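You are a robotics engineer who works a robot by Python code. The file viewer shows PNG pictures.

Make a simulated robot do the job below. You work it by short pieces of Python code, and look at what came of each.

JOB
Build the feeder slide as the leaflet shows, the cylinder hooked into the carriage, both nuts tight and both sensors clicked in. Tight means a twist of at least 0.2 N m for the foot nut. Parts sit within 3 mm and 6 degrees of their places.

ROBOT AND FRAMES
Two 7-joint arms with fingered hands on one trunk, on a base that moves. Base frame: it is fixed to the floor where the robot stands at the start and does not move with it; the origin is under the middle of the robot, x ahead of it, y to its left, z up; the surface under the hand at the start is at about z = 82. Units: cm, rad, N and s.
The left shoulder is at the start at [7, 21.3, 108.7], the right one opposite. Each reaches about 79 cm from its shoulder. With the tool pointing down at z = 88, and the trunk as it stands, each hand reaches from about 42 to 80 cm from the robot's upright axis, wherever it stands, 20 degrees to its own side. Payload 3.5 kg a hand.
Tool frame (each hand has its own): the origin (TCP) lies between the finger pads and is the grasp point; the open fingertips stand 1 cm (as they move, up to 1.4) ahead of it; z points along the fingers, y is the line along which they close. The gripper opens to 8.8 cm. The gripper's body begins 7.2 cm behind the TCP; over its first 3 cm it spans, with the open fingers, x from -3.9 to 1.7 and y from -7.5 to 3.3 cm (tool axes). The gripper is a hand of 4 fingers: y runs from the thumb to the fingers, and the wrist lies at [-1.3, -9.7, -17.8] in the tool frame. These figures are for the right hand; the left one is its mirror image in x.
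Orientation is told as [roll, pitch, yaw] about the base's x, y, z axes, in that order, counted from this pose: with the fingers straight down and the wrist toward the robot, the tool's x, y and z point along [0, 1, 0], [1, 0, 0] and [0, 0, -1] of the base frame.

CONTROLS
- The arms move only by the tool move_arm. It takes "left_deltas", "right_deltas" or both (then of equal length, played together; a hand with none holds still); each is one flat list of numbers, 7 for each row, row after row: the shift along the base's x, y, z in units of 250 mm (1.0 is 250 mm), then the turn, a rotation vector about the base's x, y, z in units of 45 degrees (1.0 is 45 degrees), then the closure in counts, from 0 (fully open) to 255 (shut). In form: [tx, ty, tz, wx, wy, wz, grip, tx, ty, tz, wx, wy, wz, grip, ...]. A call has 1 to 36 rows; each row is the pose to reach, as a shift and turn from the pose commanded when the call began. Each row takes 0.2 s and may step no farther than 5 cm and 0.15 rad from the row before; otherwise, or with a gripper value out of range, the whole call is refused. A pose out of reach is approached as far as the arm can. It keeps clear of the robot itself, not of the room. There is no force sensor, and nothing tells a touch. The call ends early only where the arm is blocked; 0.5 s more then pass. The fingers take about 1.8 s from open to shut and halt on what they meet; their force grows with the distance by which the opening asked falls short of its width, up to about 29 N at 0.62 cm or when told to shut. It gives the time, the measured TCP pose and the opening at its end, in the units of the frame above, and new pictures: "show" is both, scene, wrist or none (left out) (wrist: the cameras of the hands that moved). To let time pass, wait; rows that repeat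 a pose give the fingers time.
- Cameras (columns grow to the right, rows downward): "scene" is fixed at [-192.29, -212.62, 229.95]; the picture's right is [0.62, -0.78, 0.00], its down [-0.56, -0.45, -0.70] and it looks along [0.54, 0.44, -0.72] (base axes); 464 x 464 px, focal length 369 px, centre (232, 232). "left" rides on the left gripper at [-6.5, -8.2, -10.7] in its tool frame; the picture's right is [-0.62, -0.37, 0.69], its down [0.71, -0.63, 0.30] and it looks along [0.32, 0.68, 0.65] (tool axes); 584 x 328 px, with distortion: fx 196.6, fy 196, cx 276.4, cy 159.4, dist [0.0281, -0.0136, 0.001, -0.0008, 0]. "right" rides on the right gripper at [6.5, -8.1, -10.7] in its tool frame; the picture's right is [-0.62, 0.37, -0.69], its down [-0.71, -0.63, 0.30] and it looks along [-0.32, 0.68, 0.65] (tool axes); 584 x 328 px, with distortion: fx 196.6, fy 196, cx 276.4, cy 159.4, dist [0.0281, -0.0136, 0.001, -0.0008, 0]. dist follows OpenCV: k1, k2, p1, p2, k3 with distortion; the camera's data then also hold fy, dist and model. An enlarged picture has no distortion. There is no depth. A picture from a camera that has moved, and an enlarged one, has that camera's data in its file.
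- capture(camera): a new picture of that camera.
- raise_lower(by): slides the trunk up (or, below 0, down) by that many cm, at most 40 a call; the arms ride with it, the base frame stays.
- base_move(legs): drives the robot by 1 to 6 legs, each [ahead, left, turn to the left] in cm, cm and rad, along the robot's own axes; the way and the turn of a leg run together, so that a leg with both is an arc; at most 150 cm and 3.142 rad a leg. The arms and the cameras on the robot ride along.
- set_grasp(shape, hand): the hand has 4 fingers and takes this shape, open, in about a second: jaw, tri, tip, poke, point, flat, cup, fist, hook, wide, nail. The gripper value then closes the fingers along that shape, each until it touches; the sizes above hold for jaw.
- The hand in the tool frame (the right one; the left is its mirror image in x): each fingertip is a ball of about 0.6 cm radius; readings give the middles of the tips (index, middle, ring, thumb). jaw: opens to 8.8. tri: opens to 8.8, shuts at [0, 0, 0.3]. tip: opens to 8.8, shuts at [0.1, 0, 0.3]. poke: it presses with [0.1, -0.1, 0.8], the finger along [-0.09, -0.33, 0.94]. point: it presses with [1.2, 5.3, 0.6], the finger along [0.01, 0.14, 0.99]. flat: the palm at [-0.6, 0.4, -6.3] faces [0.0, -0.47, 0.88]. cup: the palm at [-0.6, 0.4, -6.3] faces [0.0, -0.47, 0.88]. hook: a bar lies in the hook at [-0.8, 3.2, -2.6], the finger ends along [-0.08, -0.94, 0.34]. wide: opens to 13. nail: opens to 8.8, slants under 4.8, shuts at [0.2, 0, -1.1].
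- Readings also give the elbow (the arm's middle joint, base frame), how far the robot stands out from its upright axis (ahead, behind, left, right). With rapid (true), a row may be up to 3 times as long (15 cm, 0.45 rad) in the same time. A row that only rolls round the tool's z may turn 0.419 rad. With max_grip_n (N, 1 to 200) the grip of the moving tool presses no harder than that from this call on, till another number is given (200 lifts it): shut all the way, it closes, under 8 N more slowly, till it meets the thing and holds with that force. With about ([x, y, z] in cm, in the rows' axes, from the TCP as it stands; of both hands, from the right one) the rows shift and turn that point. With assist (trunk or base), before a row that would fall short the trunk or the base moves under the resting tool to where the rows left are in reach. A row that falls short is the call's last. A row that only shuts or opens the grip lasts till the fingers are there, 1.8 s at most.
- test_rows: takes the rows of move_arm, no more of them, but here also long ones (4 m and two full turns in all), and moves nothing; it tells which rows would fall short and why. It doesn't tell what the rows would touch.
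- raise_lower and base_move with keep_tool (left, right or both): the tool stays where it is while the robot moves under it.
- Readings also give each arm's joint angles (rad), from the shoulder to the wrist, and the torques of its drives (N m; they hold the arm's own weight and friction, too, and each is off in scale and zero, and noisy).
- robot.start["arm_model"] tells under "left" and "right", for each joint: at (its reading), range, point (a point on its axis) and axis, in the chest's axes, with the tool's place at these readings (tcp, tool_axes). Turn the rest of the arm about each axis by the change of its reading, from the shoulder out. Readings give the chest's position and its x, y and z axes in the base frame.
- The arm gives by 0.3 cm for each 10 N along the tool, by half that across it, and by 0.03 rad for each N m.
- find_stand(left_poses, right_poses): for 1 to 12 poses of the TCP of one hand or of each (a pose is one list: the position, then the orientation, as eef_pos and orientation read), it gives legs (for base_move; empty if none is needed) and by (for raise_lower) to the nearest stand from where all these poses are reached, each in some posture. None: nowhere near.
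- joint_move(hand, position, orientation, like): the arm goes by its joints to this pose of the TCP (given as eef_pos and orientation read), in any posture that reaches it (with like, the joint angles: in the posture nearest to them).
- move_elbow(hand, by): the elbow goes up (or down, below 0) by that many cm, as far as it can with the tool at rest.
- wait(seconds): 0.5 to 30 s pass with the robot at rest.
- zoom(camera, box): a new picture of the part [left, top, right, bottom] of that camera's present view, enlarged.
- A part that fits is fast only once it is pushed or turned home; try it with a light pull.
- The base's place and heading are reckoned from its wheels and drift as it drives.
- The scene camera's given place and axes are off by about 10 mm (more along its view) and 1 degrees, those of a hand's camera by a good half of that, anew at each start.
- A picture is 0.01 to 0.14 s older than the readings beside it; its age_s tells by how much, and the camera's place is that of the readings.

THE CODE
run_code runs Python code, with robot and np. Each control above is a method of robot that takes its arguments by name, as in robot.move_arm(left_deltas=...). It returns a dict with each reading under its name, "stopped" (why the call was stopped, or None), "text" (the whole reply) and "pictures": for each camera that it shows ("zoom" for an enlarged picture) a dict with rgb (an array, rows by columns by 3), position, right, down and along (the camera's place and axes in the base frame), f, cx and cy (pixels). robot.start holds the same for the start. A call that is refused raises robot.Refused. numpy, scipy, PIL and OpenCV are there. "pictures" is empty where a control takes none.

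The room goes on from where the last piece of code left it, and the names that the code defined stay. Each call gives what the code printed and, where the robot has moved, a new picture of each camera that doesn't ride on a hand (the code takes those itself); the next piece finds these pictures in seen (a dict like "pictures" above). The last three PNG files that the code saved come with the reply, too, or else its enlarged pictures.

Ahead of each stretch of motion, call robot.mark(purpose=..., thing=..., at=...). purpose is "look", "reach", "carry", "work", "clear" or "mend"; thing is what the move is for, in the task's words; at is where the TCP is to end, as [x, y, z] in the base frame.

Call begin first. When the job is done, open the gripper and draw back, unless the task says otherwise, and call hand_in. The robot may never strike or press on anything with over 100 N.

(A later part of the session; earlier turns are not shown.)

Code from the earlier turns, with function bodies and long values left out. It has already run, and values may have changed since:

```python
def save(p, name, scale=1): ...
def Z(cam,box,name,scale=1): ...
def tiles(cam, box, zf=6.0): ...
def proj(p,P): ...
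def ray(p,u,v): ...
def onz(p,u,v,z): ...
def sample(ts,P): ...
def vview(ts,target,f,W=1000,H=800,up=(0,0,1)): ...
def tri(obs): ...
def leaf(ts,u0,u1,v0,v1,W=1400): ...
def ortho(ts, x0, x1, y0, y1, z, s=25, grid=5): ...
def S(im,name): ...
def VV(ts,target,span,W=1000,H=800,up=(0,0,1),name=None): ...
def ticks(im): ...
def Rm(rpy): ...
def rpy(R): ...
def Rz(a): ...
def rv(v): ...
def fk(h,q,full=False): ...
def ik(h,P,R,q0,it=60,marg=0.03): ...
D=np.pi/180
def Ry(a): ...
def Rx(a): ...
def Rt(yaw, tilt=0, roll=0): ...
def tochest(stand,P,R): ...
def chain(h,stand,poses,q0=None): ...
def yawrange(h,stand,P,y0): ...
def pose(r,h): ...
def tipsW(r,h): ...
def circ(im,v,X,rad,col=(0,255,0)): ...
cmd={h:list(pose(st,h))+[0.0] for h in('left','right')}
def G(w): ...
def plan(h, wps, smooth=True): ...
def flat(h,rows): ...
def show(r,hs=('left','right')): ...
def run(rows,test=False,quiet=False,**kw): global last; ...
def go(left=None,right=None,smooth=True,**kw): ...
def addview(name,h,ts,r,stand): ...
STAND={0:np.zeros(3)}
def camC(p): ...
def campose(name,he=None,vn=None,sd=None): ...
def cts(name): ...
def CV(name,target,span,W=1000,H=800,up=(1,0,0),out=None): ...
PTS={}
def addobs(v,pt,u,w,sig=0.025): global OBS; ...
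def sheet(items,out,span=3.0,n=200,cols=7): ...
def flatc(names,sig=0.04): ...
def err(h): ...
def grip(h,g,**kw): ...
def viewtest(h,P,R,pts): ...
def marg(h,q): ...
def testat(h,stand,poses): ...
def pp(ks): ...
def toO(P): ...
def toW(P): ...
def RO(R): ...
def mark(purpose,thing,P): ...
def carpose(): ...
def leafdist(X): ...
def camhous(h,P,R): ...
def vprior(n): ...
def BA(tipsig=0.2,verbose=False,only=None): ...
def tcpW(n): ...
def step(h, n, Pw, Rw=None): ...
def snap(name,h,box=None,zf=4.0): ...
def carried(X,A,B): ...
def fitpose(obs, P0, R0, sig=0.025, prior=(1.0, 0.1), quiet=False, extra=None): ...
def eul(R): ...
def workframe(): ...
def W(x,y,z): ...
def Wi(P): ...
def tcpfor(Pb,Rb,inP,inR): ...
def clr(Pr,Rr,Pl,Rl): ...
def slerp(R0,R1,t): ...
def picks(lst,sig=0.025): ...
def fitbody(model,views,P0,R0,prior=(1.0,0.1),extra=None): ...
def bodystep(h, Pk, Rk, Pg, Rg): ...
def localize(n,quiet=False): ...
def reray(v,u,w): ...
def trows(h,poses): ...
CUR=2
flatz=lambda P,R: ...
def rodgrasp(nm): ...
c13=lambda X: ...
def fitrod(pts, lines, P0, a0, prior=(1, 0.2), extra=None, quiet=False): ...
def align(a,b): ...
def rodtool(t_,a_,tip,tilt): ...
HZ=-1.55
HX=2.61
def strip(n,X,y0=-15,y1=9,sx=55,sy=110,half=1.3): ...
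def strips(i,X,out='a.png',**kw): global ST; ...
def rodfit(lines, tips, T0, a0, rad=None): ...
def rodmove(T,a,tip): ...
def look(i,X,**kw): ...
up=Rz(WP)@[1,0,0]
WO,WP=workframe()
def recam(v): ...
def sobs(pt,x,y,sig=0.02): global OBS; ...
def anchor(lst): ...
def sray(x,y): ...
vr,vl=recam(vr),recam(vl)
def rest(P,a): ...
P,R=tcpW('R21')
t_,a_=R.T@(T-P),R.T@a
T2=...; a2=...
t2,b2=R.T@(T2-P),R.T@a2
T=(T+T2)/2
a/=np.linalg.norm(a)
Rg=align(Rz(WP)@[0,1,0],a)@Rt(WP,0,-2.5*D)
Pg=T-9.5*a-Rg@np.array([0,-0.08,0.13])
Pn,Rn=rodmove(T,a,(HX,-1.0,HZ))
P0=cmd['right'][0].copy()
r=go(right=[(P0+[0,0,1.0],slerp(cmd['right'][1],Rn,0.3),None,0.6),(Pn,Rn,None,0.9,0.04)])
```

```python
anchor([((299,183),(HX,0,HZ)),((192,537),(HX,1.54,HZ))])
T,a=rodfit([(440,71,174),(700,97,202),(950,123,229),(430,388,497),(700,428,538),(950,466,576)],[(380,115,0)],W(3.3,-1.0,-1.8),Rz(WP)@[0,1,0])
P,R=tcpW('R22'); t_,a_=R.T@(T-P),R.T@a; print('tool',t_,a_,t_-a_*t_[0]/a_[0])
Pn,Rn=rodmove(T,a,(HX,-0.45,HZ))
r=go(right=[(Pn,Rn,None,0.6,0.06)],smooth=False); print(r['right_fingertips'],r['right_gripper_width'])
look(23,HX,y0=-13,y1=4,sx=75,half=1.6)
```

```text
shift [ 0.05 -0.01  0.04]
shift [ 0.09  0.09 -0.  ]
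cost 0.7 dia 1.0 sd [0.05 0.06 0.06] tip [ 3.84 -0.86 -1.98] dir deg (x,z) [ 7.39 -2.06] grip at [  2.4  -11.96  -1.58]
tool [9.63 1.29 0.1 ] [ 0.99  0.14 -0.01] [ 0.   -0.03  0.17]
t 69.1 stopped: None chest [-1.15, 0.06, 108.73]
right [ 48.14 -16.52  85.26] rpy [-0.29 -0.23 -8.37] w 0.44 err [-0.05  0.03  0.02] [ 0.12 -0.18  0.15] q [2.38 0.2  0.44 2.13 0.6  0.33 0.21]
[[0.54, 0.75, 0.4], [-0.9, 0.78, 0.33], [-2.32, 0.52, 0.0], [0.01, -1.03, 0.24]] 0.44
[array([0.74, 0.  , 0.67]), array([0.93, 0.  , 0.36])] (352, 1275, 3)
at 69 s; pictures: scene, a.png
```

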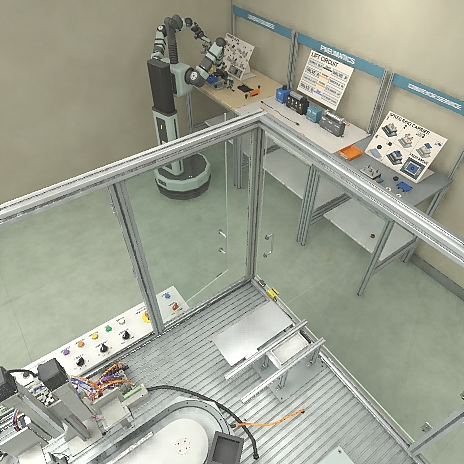

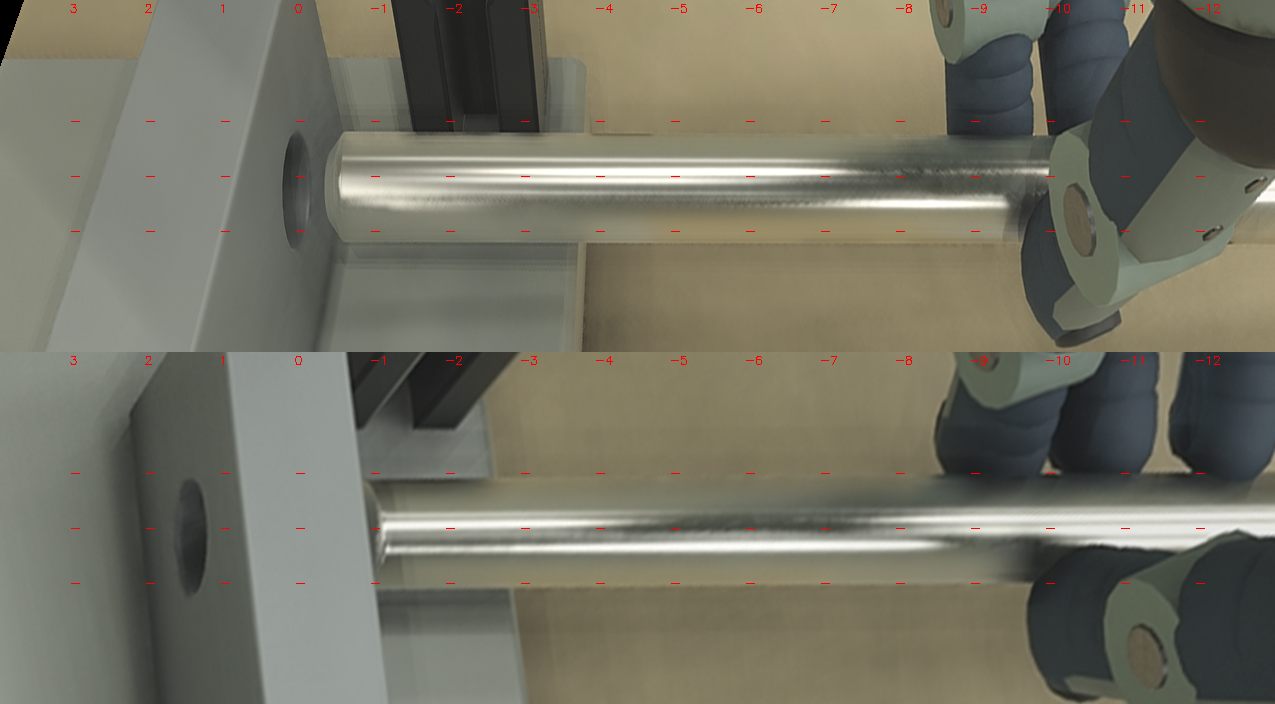

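```python
anchor([((296,191),(HX,0,HZ)),((191,537),(HX,1.54,HZ))])
T,a=rodfit([(440,132,242),(700,134,242),(930,135,242),(430,479,589),(700,477,587),(900,475,585)],[(331,187,0)],W(HX,-0.45,HZ),Rz(WP)@[0,1,0])
BASEP=(cmd['right'][0].copy(),cmd['right'][1].copy()); BT,BA_=T.copy(),a.copy()
def rodcmd(tip,tilt):
    A=rv(Rz(WP)@[0,-tilt,0])@align(BA_,Rz(WP)@[0,1,0])
    return toO(W(*tip)+A@(toW(BASEP[0])-BT)),RO(A@Rz(STAND[CUR][2])@BASEP[1])
path=[(y,0) for y in(-0.1,0.3,0.8,1.4)]+[(1.4+3.6*k/8,27*D*k/8) for k in range(1,9)]
rows=[rodcmd((HX,y,HZ),t)+(255,) for y,t in path]
full=rows+[rodcmd((HX,y,HZ),27*D)+(255,) for y in(6.5,8.3)]
t=run({'right':full},test=True)
if 'every row' in t['text']:
    mark('work','rod',full[-1][0])
    r=run({'right':rows}); print(r['right_fingertips'],r['right_gripper_width'])
    look(24,HX,y0=-8,y1=9,sx=75,half=2.0)
```

```text
shift [ 0.11 -0.05  0.08]
shift [0.09 0.07 0.  ]
cost 0.3 dia 0.99 sd [0.04 0.06 0.06] tip [ 2.61 -0.48 -1.49] dir deg (x,z) [-0.74  1.02] grip at [  2.75 -11.68  -1.69]
14 rows; every row is in reach
right fingertips at the last pose, as now bent (base frame): [[51.2, -7.7, 85.5], [50.9, -9.1, 85.7], [50.3, -10.4, 85.9], [49.5, -8.0, 84.8]]
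t 72.1 stopped: None chest [-1.2, 0.14, 108.63]
right [ 49.51 -11.28  85.62] rpy [ -4.76 -26.36  -8.31] w 0.0 err [ 0.01 -0.05  0.27] [0.07 0.39 0.17] q [ 2.19 -0.29  0.55  2.14  1.21  0.68  1.01]
[[0.48, 0.22, 0.31], [-0.97, 0.36, 0.39], [-2.33, 0.22, -0.06], [-0.2, -0.27, 0.19]] 0.0
[array([0.38, 0.  , 0.93]), array([0.93, 0.  , 0.36])] (440, 1275, 3)
at 72 s; pictures: scene, a.png
```

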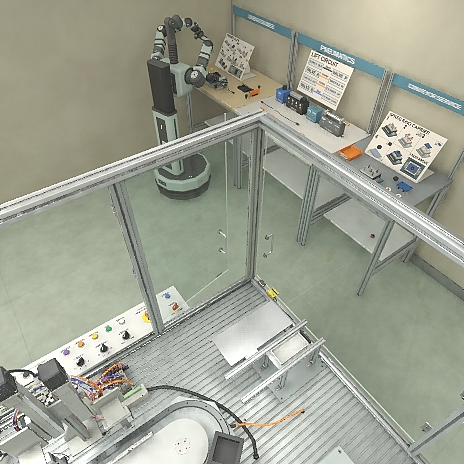

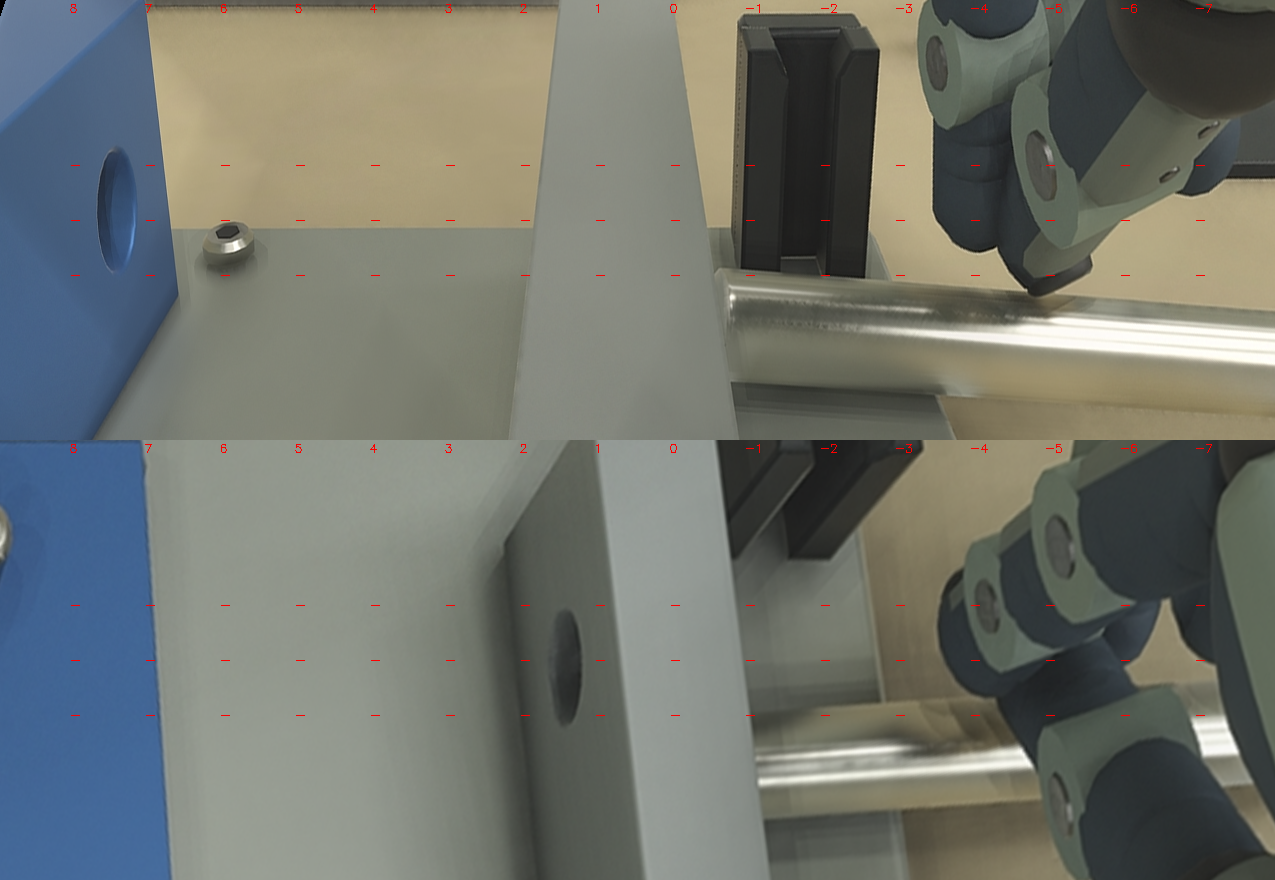

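```python
Pl=cmd['left'][0]+Rz(WP)@[11.5,-3,0]+[0,0,-3]
Pn,Rn=step('right','R24',W(1.9,-9.8,-1.6),Rt(WP+3*D,0,3*D))
t=go(left=[(Pl,None,None,2.0)],right=[(Pn,Rn,G(3.0),1.5,0.1)],test=True)
if t['text'].count('fall short')==0:
    mark('mend','rod',Pn)
    r=go(left=[(Pl,None,None,2.0)],right=[(Pn,Rn,G(3.0),1.5,0.1)]); print(r['left_fingertips'])
    snap('R25','right',[0,0,400,328],5); p=snap('L25','left',[320,0,584,300],6); save(p,'b.png',1.5)
    vr=CV('R25',W(1.5,-8,-2.5),24,1300,600,up=up); vl=CV('L25',W(0.5,-7,-2.0),24,1300,750,up=up)
    S(ticks(np.vstack([vr['rgb'],vl['rgb']])),'a.png')
```

```text
8 rows; every row is in reach
left fingertips at the last pose, as now bent (base frame): [[65.2, 3.7, 104.9], [65.8, 4.5, 104.9], [66.8, 5.6, 105.2], [62.6, 6.6, 105.0]]
right fingertips at the last pose, as now bent (base frame): [[47.7, -15.5, 84.8], [47.5, -17.0, 84.6], [47.1, -18.3, 85.0], [47.2, -16.1, 84.9]]
t 74.5 stopped: None chest [-1.17, 0.06, 108.7]
left [ 63.99   4.96 105.34] rpy [  0.     0.06 -44.81] w 2.04 err [-0.12 -0.07  0.35] [0.04 0.04 0.25] q [ 2.1   0.09  1.08  0.72  0.9  -0.7  -1.37]
right [ 47.59 -15.94  85.  ] rpy [  3.15  -0.23 -12.83] w 2.94 err [0.03 0.05 0.09] [0.17 0.06 0.2 ] q [2.31 0.3  0.57 2.15 0.75 0.38 0.29]
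[[0.02, 1.82, 0.3], [1.02, 1.73, 0.34], [2.45, 1.6, 0.0], [0.12, -2.1, 0.21]]
at 75 s; pictures: scene, b.png, a.png
```

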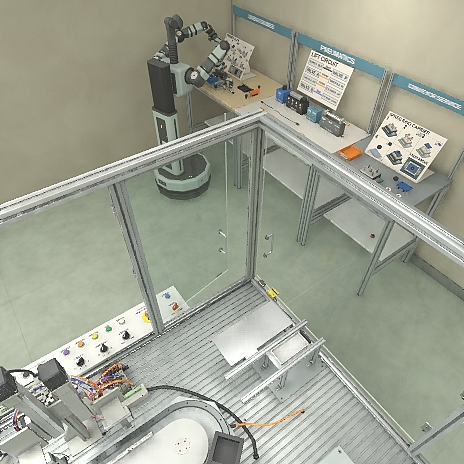

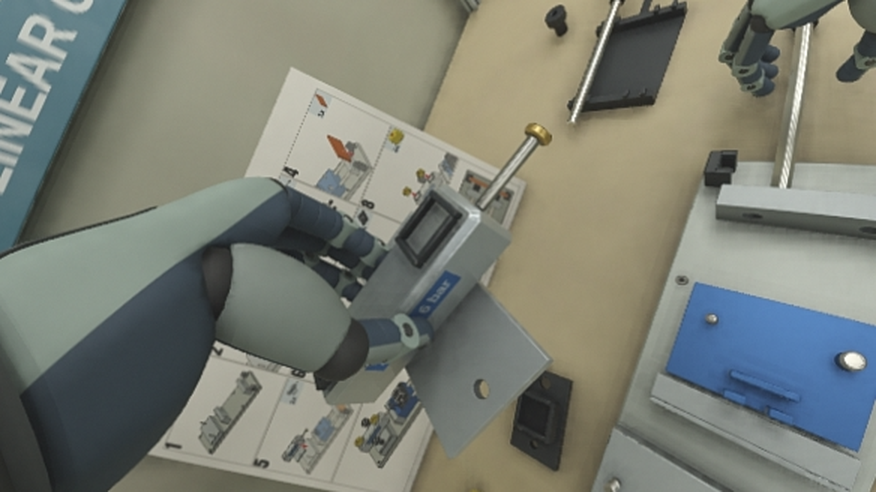

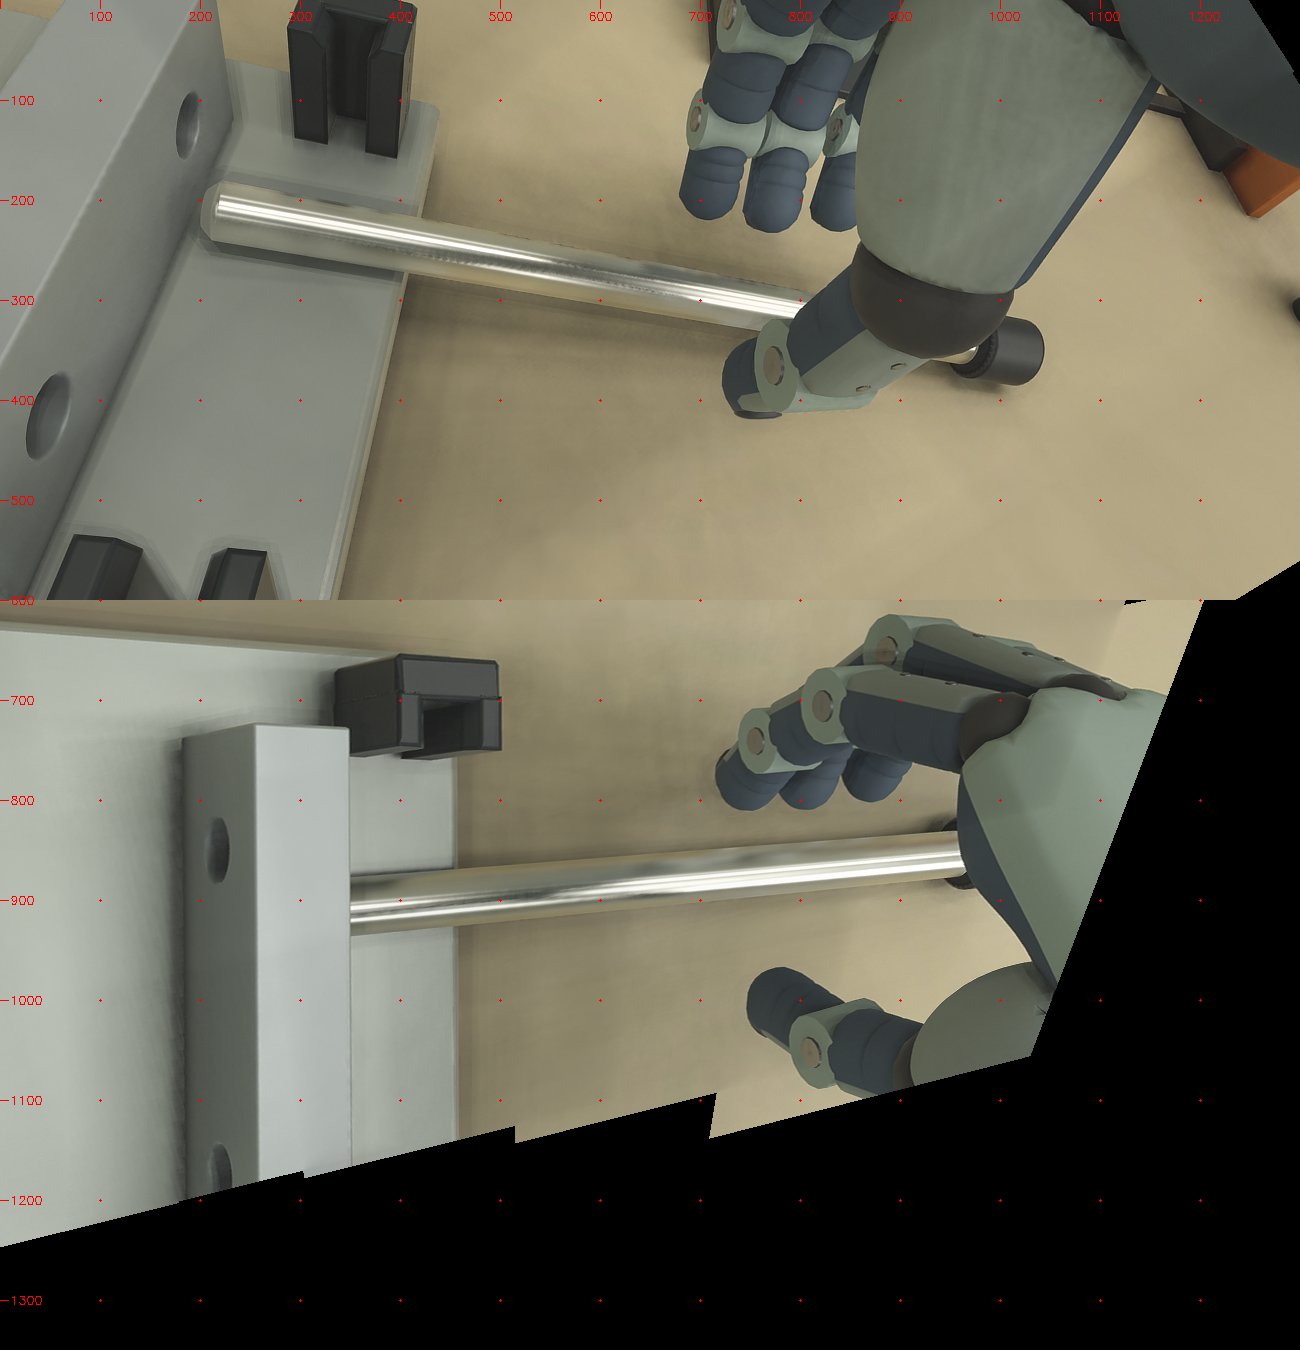

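```python
PTS['hoN']=W(-HX,0,HZ)
addobs(vr,'hoF',188,125); addobs(vr,'hoN',48,416)
for k,p in dict(blkTL=(255,124),blkTR=(349,128),postTL=(401,54),postTR=(498,60),hiF=(219,250)).items(): addobs(vl,k,*p)
localize('R25');localize('L25'); vr,vl=recam(vr),recam(vl)
args=([(vr,206,210,0,0.05),(vr,1003,349,16.6,0.08)],[(vr,300,223),(vr,550,266),(vr,750,304),(vl,370,305),(vl,650,281),(vl,940,255)],W(1.5,-0.3,-2.4),Rz(WP)@[0,1,0.1])
P,R=tcpW('R25')
for ex in(None,rest):
    T,a=fitrod(*args,extra=ex); t_,a_=R.T@(T-P),R.T@a
    print(Wi(T),Rz(WP).T@a,Wi(T-16.6*a),'at grip',Wi(T-9.5*a),'tool',t_-a_*t_[0]/a_[0])
print(Wi(P),P-toW(cmd['right'][0]))
```

```text
R25 res [0.01 0.01] [-0.05 -0.04  0.03]
L25 res [0.   0.02 0.02 0.02 0.04] [-0.03  0.02 -0.1 ]
cost 2.8 sd [0.02 0.05 0.04] [ 2.72 11.08  1.1 ]
[ 1.66 -0.49 -2.33] [-0.08  1.    0.09] [  2.92 -17.05  -3.86] at grip [ 2.38 -9.97 -3.21] tool [0.   0.45 1.5 ]
cost 3.3 sd [0.02 0.05 0.03] [ 2.71 11.08  1.12]
[ 1.66 -0.5  -2.32] [-0.08  1.    0.1 ] [  2.93 -17.06  -3.9 ] at grip [ 2.39 -9.98 -3.22] tool [0.   0.45 1.52]
[ 1.91 -9.81 -1.68] [-0.1  -0.02  0.17]
at 75 s; pictures: none, as the robot has not moved
```

```python
def griprod(n,T,a,tipgoal,dist=9.5,zt=0.14,preyaw=6*D,w=2.0,force=9,purpose='mend',via=None):
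    global Pn,Rn,r
    Rg=align(Rz(WP)@[0,1,0],a)@Rt(WP+preyaw,0,-1.5*D)
    Pg=T-dist*a-Rg@np.array([0,-0.1,zt])
    Pn,Rn=step('right',n,Pg,Rg)
    mark(purpose,'rod',Pn)
    r=go(right=(via or [])+[(Pn,Rn,G(w),0.8,0.05)])
    r=grip('right',255,max_grip_n=force)
    Pn,Rn=rodmove(T,a,tipgoal)
    mark('carry','rod',Pn)
    return Pn,Rn
Pn,Rn=griprod('R25',T,a,(HX,-1.0,HZ))
P0=cmd['right'][0].copy()
r=go(right=[(P0+Rz(WP)@[0,-0.3,0.9],slerp(cmd['right'][1],Rn,0.3),None,0.6),(Pn,Rn,None,0.9,0.04)]); print(r['right_fingertips'],r['right_gripper_width'])
def look(i,X,**kw):
    snap('R%d'%i,'right',[0,0,330,260],5); snap('L%d'%i,'left',[420,0,584,200],6)
    strips(i,X,**kw)
look(26,HX,y0=-12,y1=3,sx=85,sy=130,half=1.4)
```

```text
t 75.9 stopped: None chest [-1.16, 0.05, 108.7]
right [ 47.92 -16.37  83.71] rpy [ 4.07 -0.57 -5.67] w 2.08 err [-0.14 -0.08  0.2 ] [0.35 0.29 0.07] q [2.28 0.38 0.52 2.14 0.61 0.44 0.05]
t 77.9 stopped: None chest [-1.15, 0.04, 108.7]
right [ 47.97 -16.34  83.75] rpy [ 4.07 -0.57 -5.67] w 0.53 err [-0.09 -0.05  0.24] [0.35 0.29 0.07] q [2.28 0.38 0.52 2.14 0.61 0.44 0.05]
[[0.5, 0.82, 0.35], [-0.81, 0.66, 0.29], [-2.3, 0.4, 0.12], [0.05, -1.07, 0.19]]
t 79.4 stopped: None chest [-1.2, -0.08, 108.83]
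right [ 47.96 -16.94  85.37] rpy [-1.6  -0.06 -9.85] w 0.53 err [-0.16 -0.02  0.19] [0.06 0.08 0.19] q [2.32 0.29 0.57 2.12 0.78 0.33 0.2 ]
[[0.5, 0.82, 0.35], [-0.81, 0.66, 0.29], [-2.3, 0.4, 0.12], [0.05, -1.07, 0.19]] 0.53
[array([0.75, 0.  , 0.67]), array([1.  , 0.  , 0.03])] (364, 1275, 3)
at 79 s; pictures: scene, a.png
```

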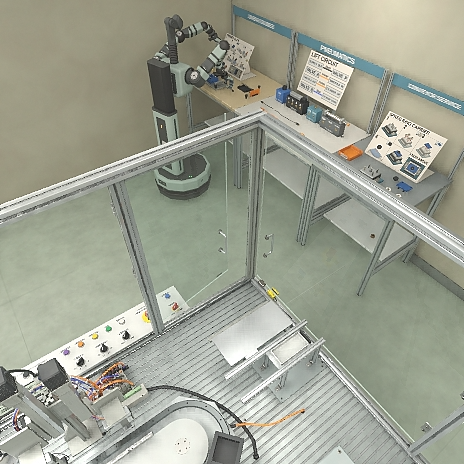

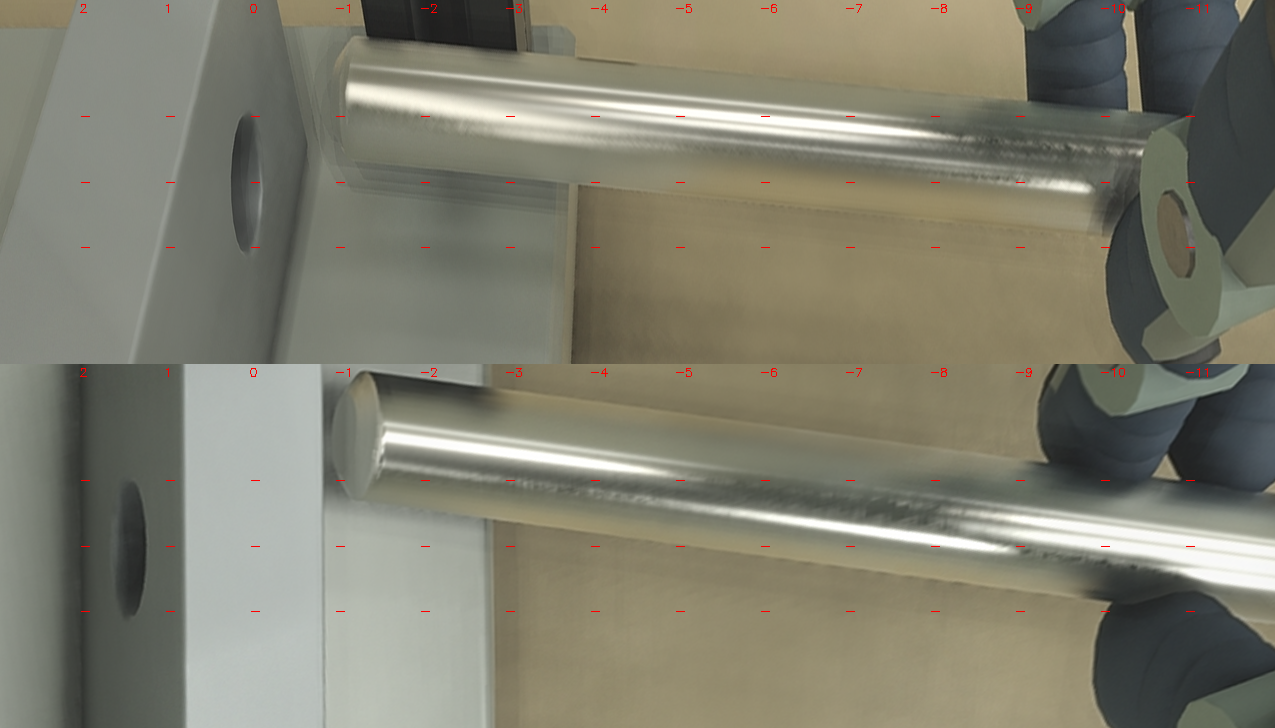

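```python
anchor([((247,183),(HX,0,HZ)),((131,550),(HX,1.54,HZ))])
T,a=rodfit([(420,43,168),(720,71,198),(1000,99,227),(430,378,507),(720,421,550),(1000,459,589)],[(340,97,0),(351,434,0)],W(3.3,-1.0,-1.6),Rz(WP)@[0,1,0])
P,R=tcpW('R26'); t_,a_=R.T@(T-P),R.T@a; print('tool',t_,a_,t_-a_*t_[0]/a_[0])
Pn,Rn=rodmove(T,a,(HX,-0.4,HZ))
r=go(right=[(Pn,Rn,None,0.6,0.06)],smooth=False); print(r['right_fingertips'],r['right_gripper_width'])
look(27,HX,y0=-12,y1=3,sx=85,sy=130,half=1.4)
```

```text
shift [ 0.02 -0.08 -0.02]
shift [ 0.03  0.07 -0.03]
cost 1.5 dia 0.99 sd [0.02 0.04 0.03] tip [ 3.52 -0.99 -1.54] dir deg (x,z) [ 5.32 -0.18] grip at [  2.48 -12.14  -1.5 ]
tool [ 9.36  1.88 -0.06] [ 0.98  0.2  -0.02] [0.   0.01 0.17]
t 80.3 stopped: None chest [-1.22, -0.09, 108.83]
right [ 48.06 -16.4   85.46] rpy [-1.32 -0.23 -4.7 ] w 0.54 err [-0.19 -0.03  0.32] [ 0.15 -0.07  0.02] q [2.33 0.32 0.56 2.12 0.71 0.36 0.07]
[[0.5, 0.82, 0.35], [-0.98, 0.59, 0.21], [-2.32, 0.35, -0.01], [-0.01, -1.15, 0.24]] 0.54
[array([0.73, 0.  , 0.69]), array([1.  , 0.  , 0.03])] (364, 1275, 3)
at 80 s; pictures: scene, a.png
```

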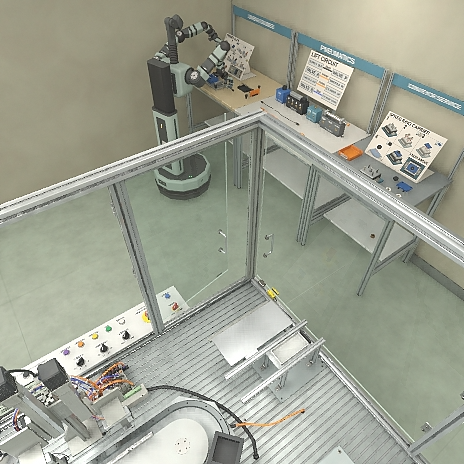

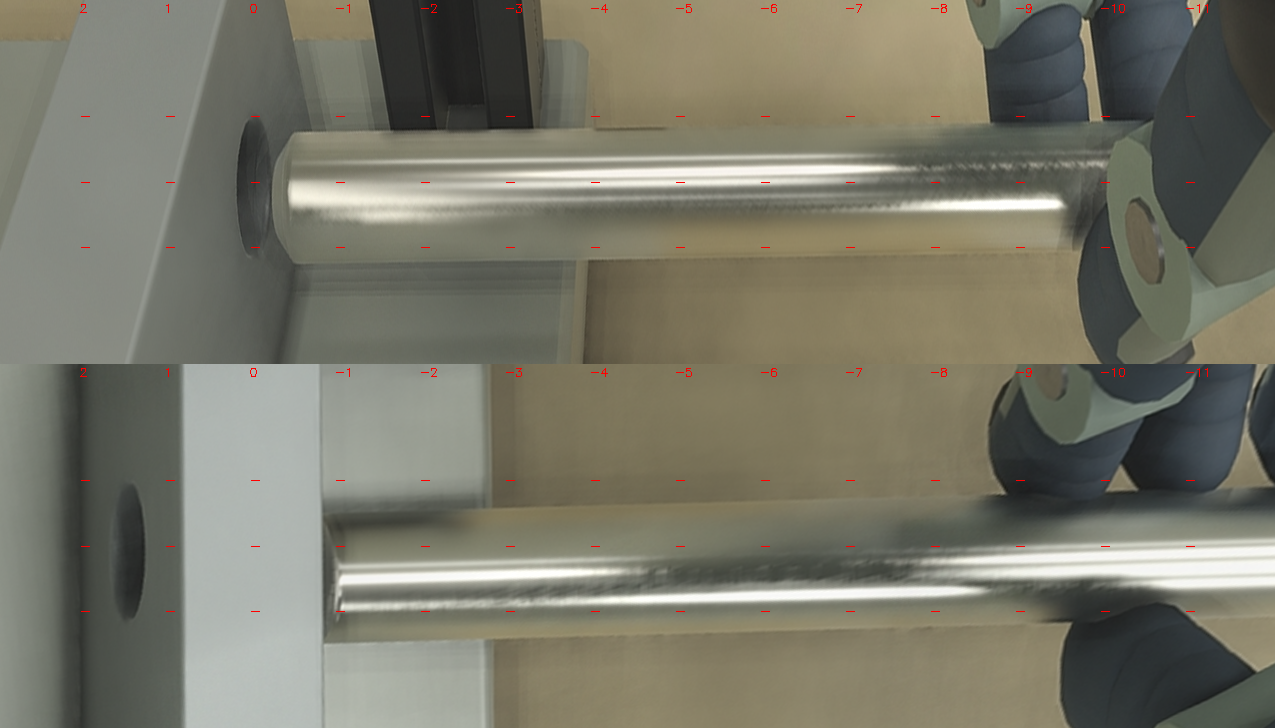

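```python
anchor([((254,189),(HX,0,HZ)),((129,552),(HX,1.54,HZ))])
T,a=rodfit([(330,132,264),(720,126,256),(1000,122,250),(360,513,643),(720,501,632),(950,494,625)],[(279,198,0)],W(HX,-0.4,HZ),Rz(WP)@[0,1,0])
P,R=tcpW('R27'); t_,a_=R.T@(T-P),R.T@a; print('tool',t_,a_,t_-a_*t_[0]/a_[0])
Pn,Rn=rodmove(T,a,(HX,-0.12,HZ))
r=go(right=[(Pn,Rn,None,0.6,0.06)],smooth=False); print(r['right_fingertips'],r['right_gripper_width'])
look(28,HX,y0=-12,y1=3,sx=85,sy=130,half=1.4)
```

```text
shift [ 0.04 -0.01  0.03]
shift [ 0.05  0.05 -0.02]
cost 0.3 dia 1.0 sd [0.02 0.06 0.03] tip [ 2.39 -0.37 -1.43] dir deg (x,z) [-1.18  0.29] grip at [  2.62 -11.57  -1.48]
tool [ 9.52  1.69 -0.14] [ 0.98  0.17 -0.03] [0.   0.02 0.13]
t 80.8 stopped: None chest [-1.2, -0.04, 108.82]
right [ 48.14 -16.07  85.19] rpy [-1.72  0.23 -5.67] w 0.54 err [-0.2   0.06  0.13] [0.07 0.34 0.23] q [2.32 0.3  0.57 2.11 0.73 0.34 0.11]
[[0.5, 0.82, 0.35], [-0.98, 0.59, 0.21], [-2.32, 0.35, -0.01], [-0.01, -1.15, 0.24]] 0.54
[array([0.73, 0.  , 0.68]), array([1.  , 0.  , 0.03])] (364, 1275, 3)
at 81 s; pictures: scene, a.png
```

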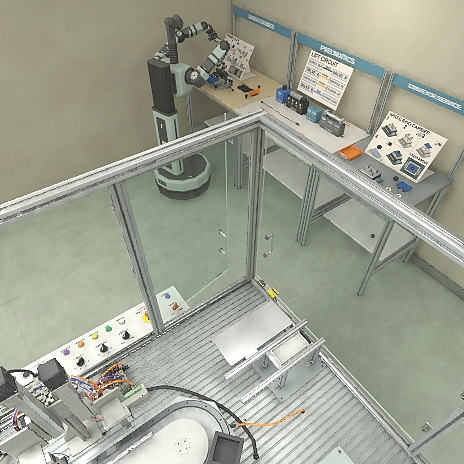

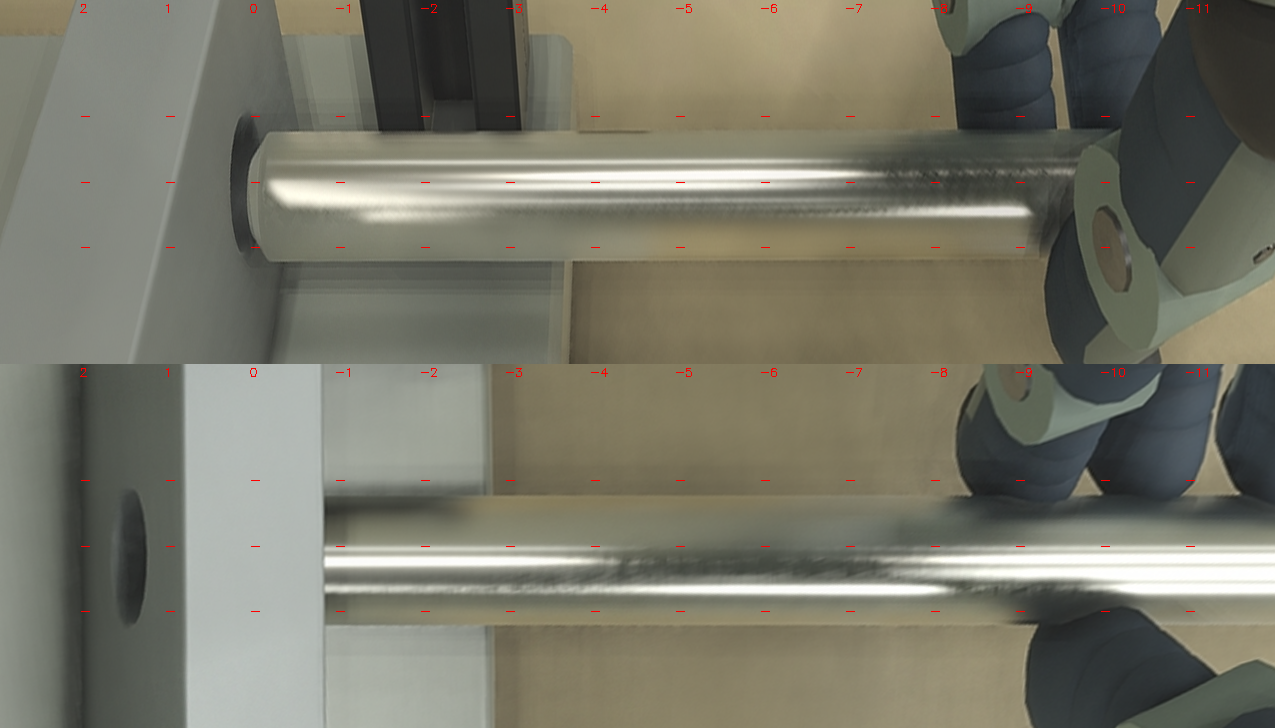

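```python
def nudge(h,*ds,**kw):
    P,R,g=cmd[h]; rows=[]
    for d in ds: P=P+RO(Rz(WP))@np.array(d,float); rows.append((P,R,g))
    r=run({h:rows},**kw); print(r[h+'_fingertips'],r[h+'_gripper_width']); return r
mark('work','rod',toO(W(HX,-4.6,-1.4)))
r=nudge('right',(0.02,0,0.11),(0,0.15,0),(0,0.15,0),(0,0.15,0))
look(29,HX,y0=-12,y1=3,sx=85,sy=130,half=1.4)
```

```text
t 81.8 stopped: None chest [-1.21, -0.08, 108.82]
right [ 48.31 -15.67  85.32] rpy [-1.72  0.23 -5.67] w 0.54 err [-0.17  0.04  0.15] [0.07 0.34 0.23] q [2.32 0.29 0.58 2.1  0.73 0.33 0.12]
[[0.5, 0.82, 0.35], [-0.98, 0.74, 0.32], [-2.32, 0.35, -0.01], [-0.01, -1.15, 0.24]] 0.54
[array([0.73, 0.  , 0.68]), array([1.  , 0.  , 0.03])] (364, 1275, 3)
at 82 s; pictures: scene, a.png
```

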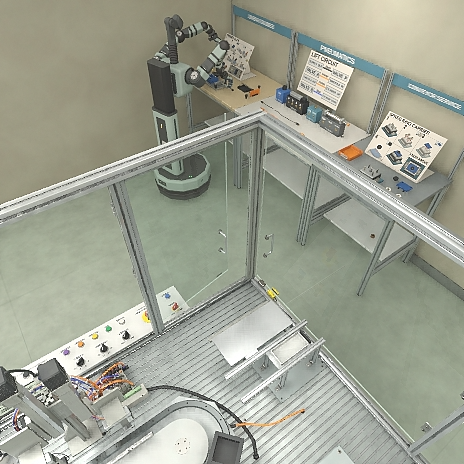

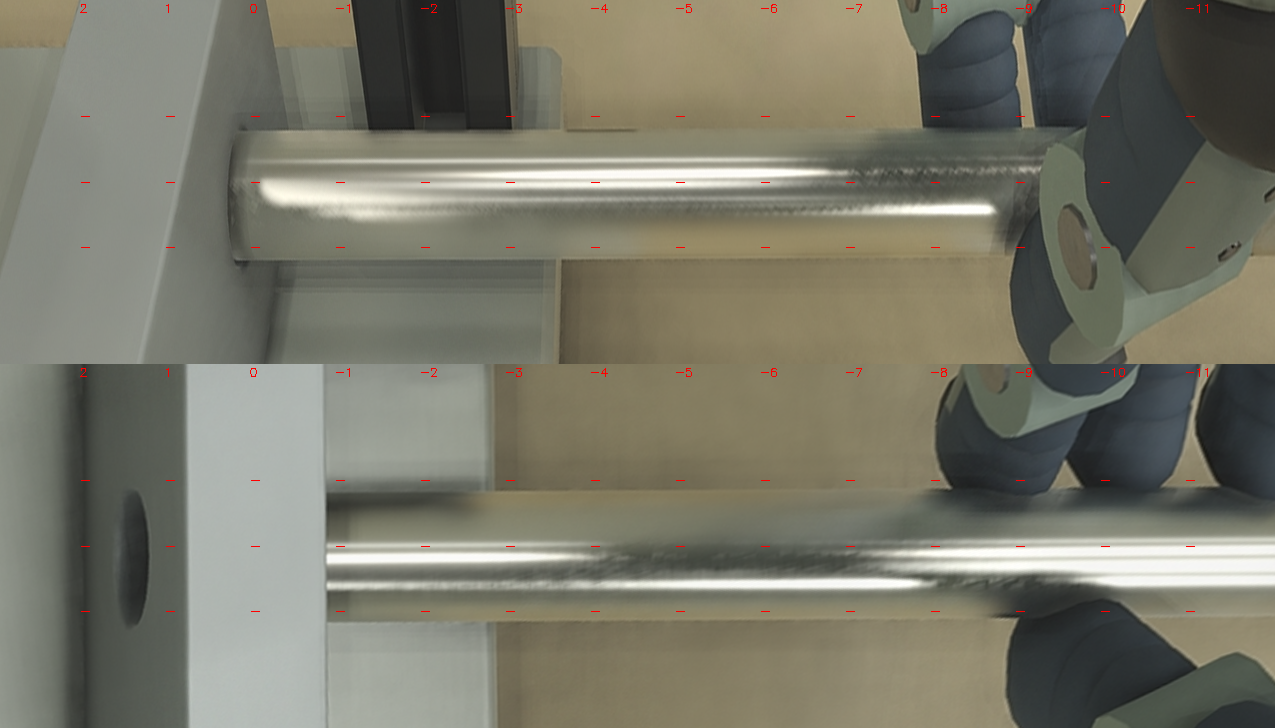

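```python
r=nudge('right',*[(0,d,0) for d in(0.25,0.4,0.55,0.7,0.8,0.8,0.6,0.3)])
look(30,HX,y0=-7,y1=9,sx=80,sy=130,half=1.4)
```

```text
t 83.7 stopped: None chest [-1.19, -0.05, 108.83]
right [ 49.6  -11.53  85.33] rpy [-1.72  0.23 -5.67] w 0.5 err [-0.08 -0.06  0.16] [0.07 0.34 0.23] q [2.28 0.16 0.65 2.   0.77 0.27 0.2 ]
[[0.5, 0.82, 0.35], [-0.88, 0.76, 0.4], [-2.29, 0.4, 0.01], [-0.01, -1.15, 0.24]] 0.5
[array([0.73, 0.  , 0.68]), array([1.  , 0.  , 0.03])] (364, 1280, 3)
at 84 s; pictures: scene, a.png
```

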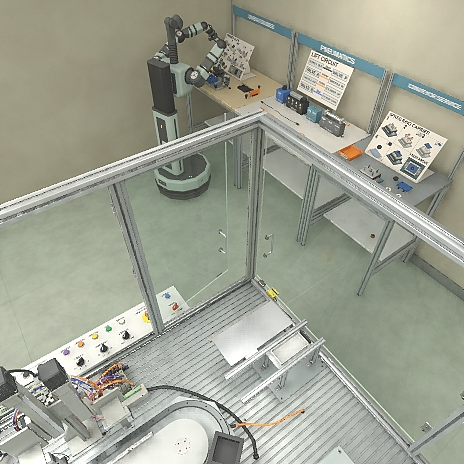

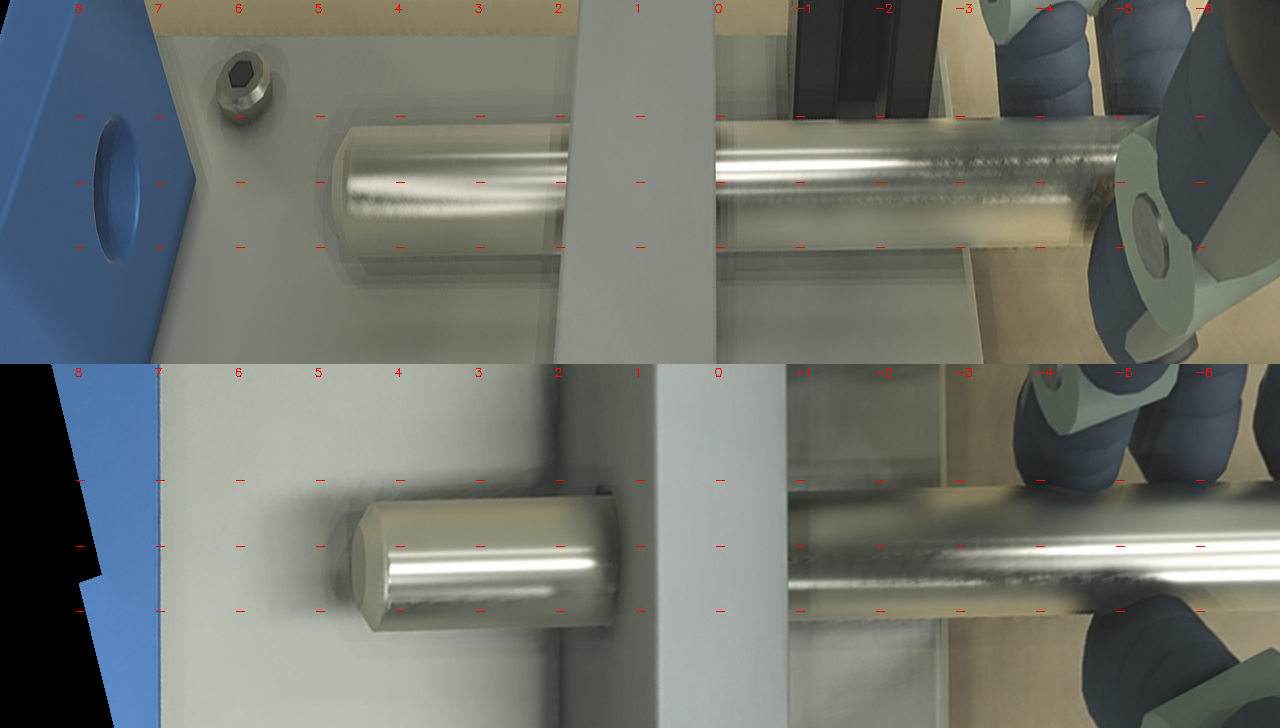

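```python
BASEP=(cmd['right'][0].copy(),cmd['right'][1].copy()); BT=W(HX,4.65,HZ); BA_=Rz(WP)@[0,1,0]
path=[(4.65+0.35*k/7,27*D*k/7) for k in range(1,8)]+[(y,27*D) for y in(5.6,6.3,6.9,7.15)]
rows=[rodcmd((HX,y,HZ),t)+(255,) for y,t in path]
t=run({'right':rows+[rodcmd((HX,8.1,HZ),27*D)+(255,)]},test=True)
if 'every row' in t['text']:
    mark('work','rod',rows[-1][0])
    r=run({'right':rows}); print(r['right_fingertips'],r['right_gripper_width'])
    def look(i,X,**kw):
        snap('R%d'%i,'right',[0,0,330,290],5); snap('L%d'%i,'left',[420,0,584,290],6)
        strips(i,X,**kw)
    look(31,HX,y0=-6,y1=10,sx=80,sy=110,half=2.0)
```

```text
12 rows; every row is in reach
right fingertips at the last pose, as now bent (base frame): [[51.4, -7.8, 85.5], [51.2, -9.2, 85.5], [50.6, -10.5, 85.8], [49.6, -8.1, 84.8]]
t 86.3 stopped: None chest [-1.27, -0.01, 108.74]
right [50.11 -9.19 85.53] rpy [ -6.93 -26.53  -4.58] w 0.47 err [-0.25 -0.12  0.26] [-0.13  0.16  0.05] q [ 2.16 -0.27  0.61  2.08  1.24  0.68  0.89]
[[0.56, 0.64, 0.29], [-0.98, 0.6, 0.18], [-2.31, 0.29, -0.02], [0.03, -1.03, 0.33]] 0.47
[array([0.35, 0.  , 0.94]), array([1.  , 0.  , 0.03])] (440, 1280, 3)
at 86 s; pictures: scene, a.png
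```

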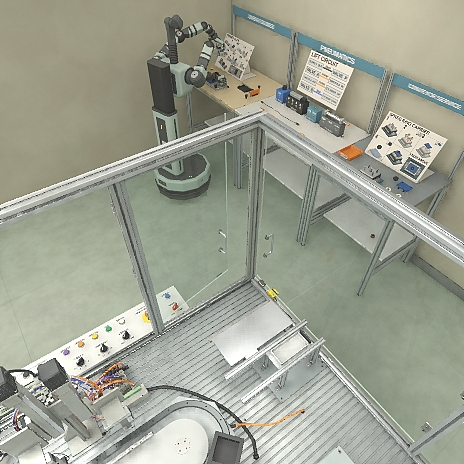

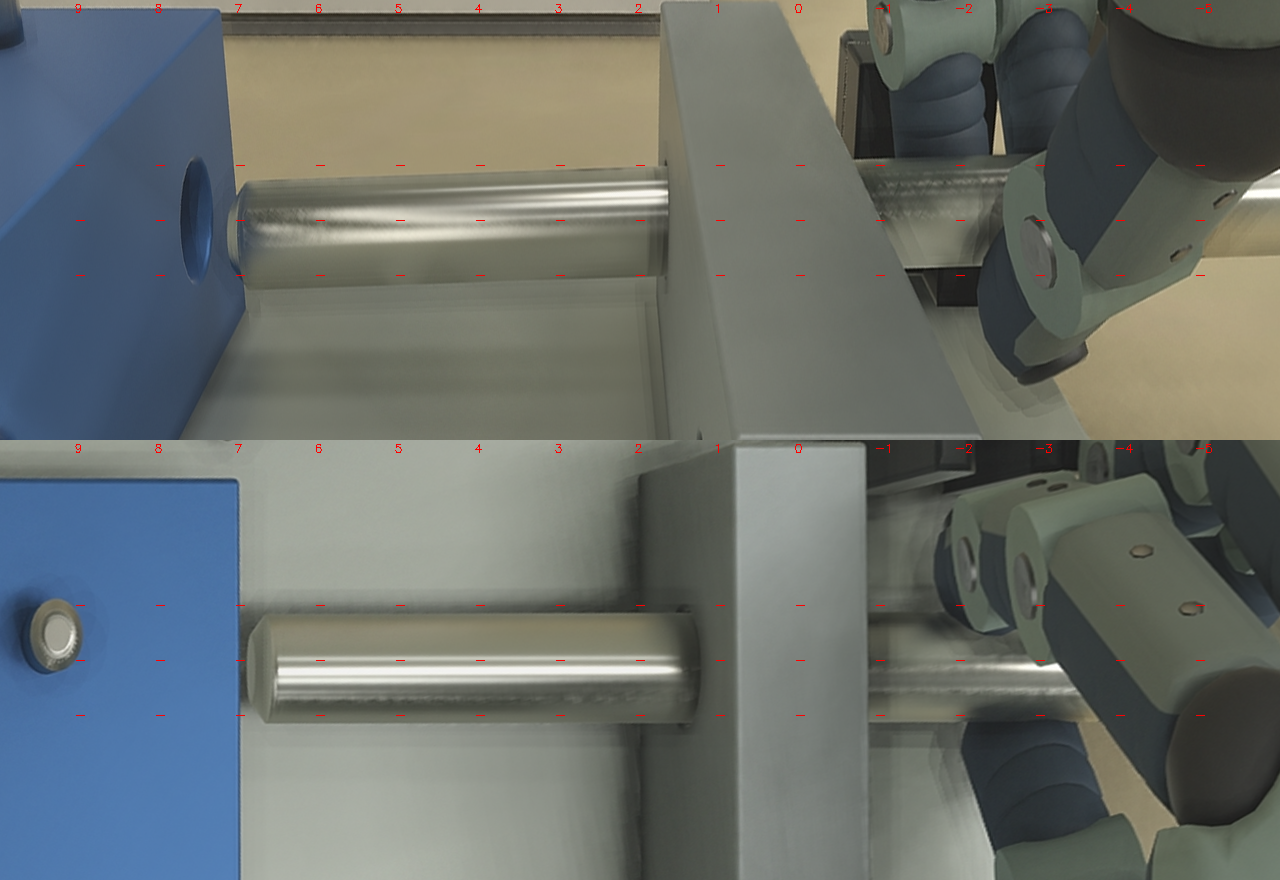

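```python
BASEP=(cmd['right'][0].copy(),cmd['right'][1].copy()); BT=W(HX,7.0,HZ-0.155); BA_=Rz(WP)@np.array([0,np.cos(1.5*D),-np.sin(1.5*D)])
rows=[rodcmd((HX,y,HZ),0)+(255,) for y in(7.0,7.25,7.5,7.75,8.0)]
r=run({'right':rows}); print(r['right_fingertips'],r['right_gripper_width'])
look(32,HX,y0=-6,y1=10,sx=80,sy=110,half=2.0)
```

```text
t 87.6 stopped: None chest [-1.19, -0.08, 108.71]
right [50.38 -8.04 85.42] rpy [ -5.16 -26.81  -5.44] w 0.38 err [-0.25  0.07  0.24] [-0.02  0.15 -0.  ] q [ 2.15 -0.28  0.62  2.05  1.24  0.68  0.9 ]
[[0.56, 0.64, 0.29], [-0.87, 0.65, 0.33], [-2.33, 0.3, 0.09], [-0.03, -1.21, 0.35]] 0.38
[array([0.35, 0.  , 0.94]), array([1.  , 0.  , 0.04])] (440, 1280, 3)
at 88 s; pictures: scene, a.png
```

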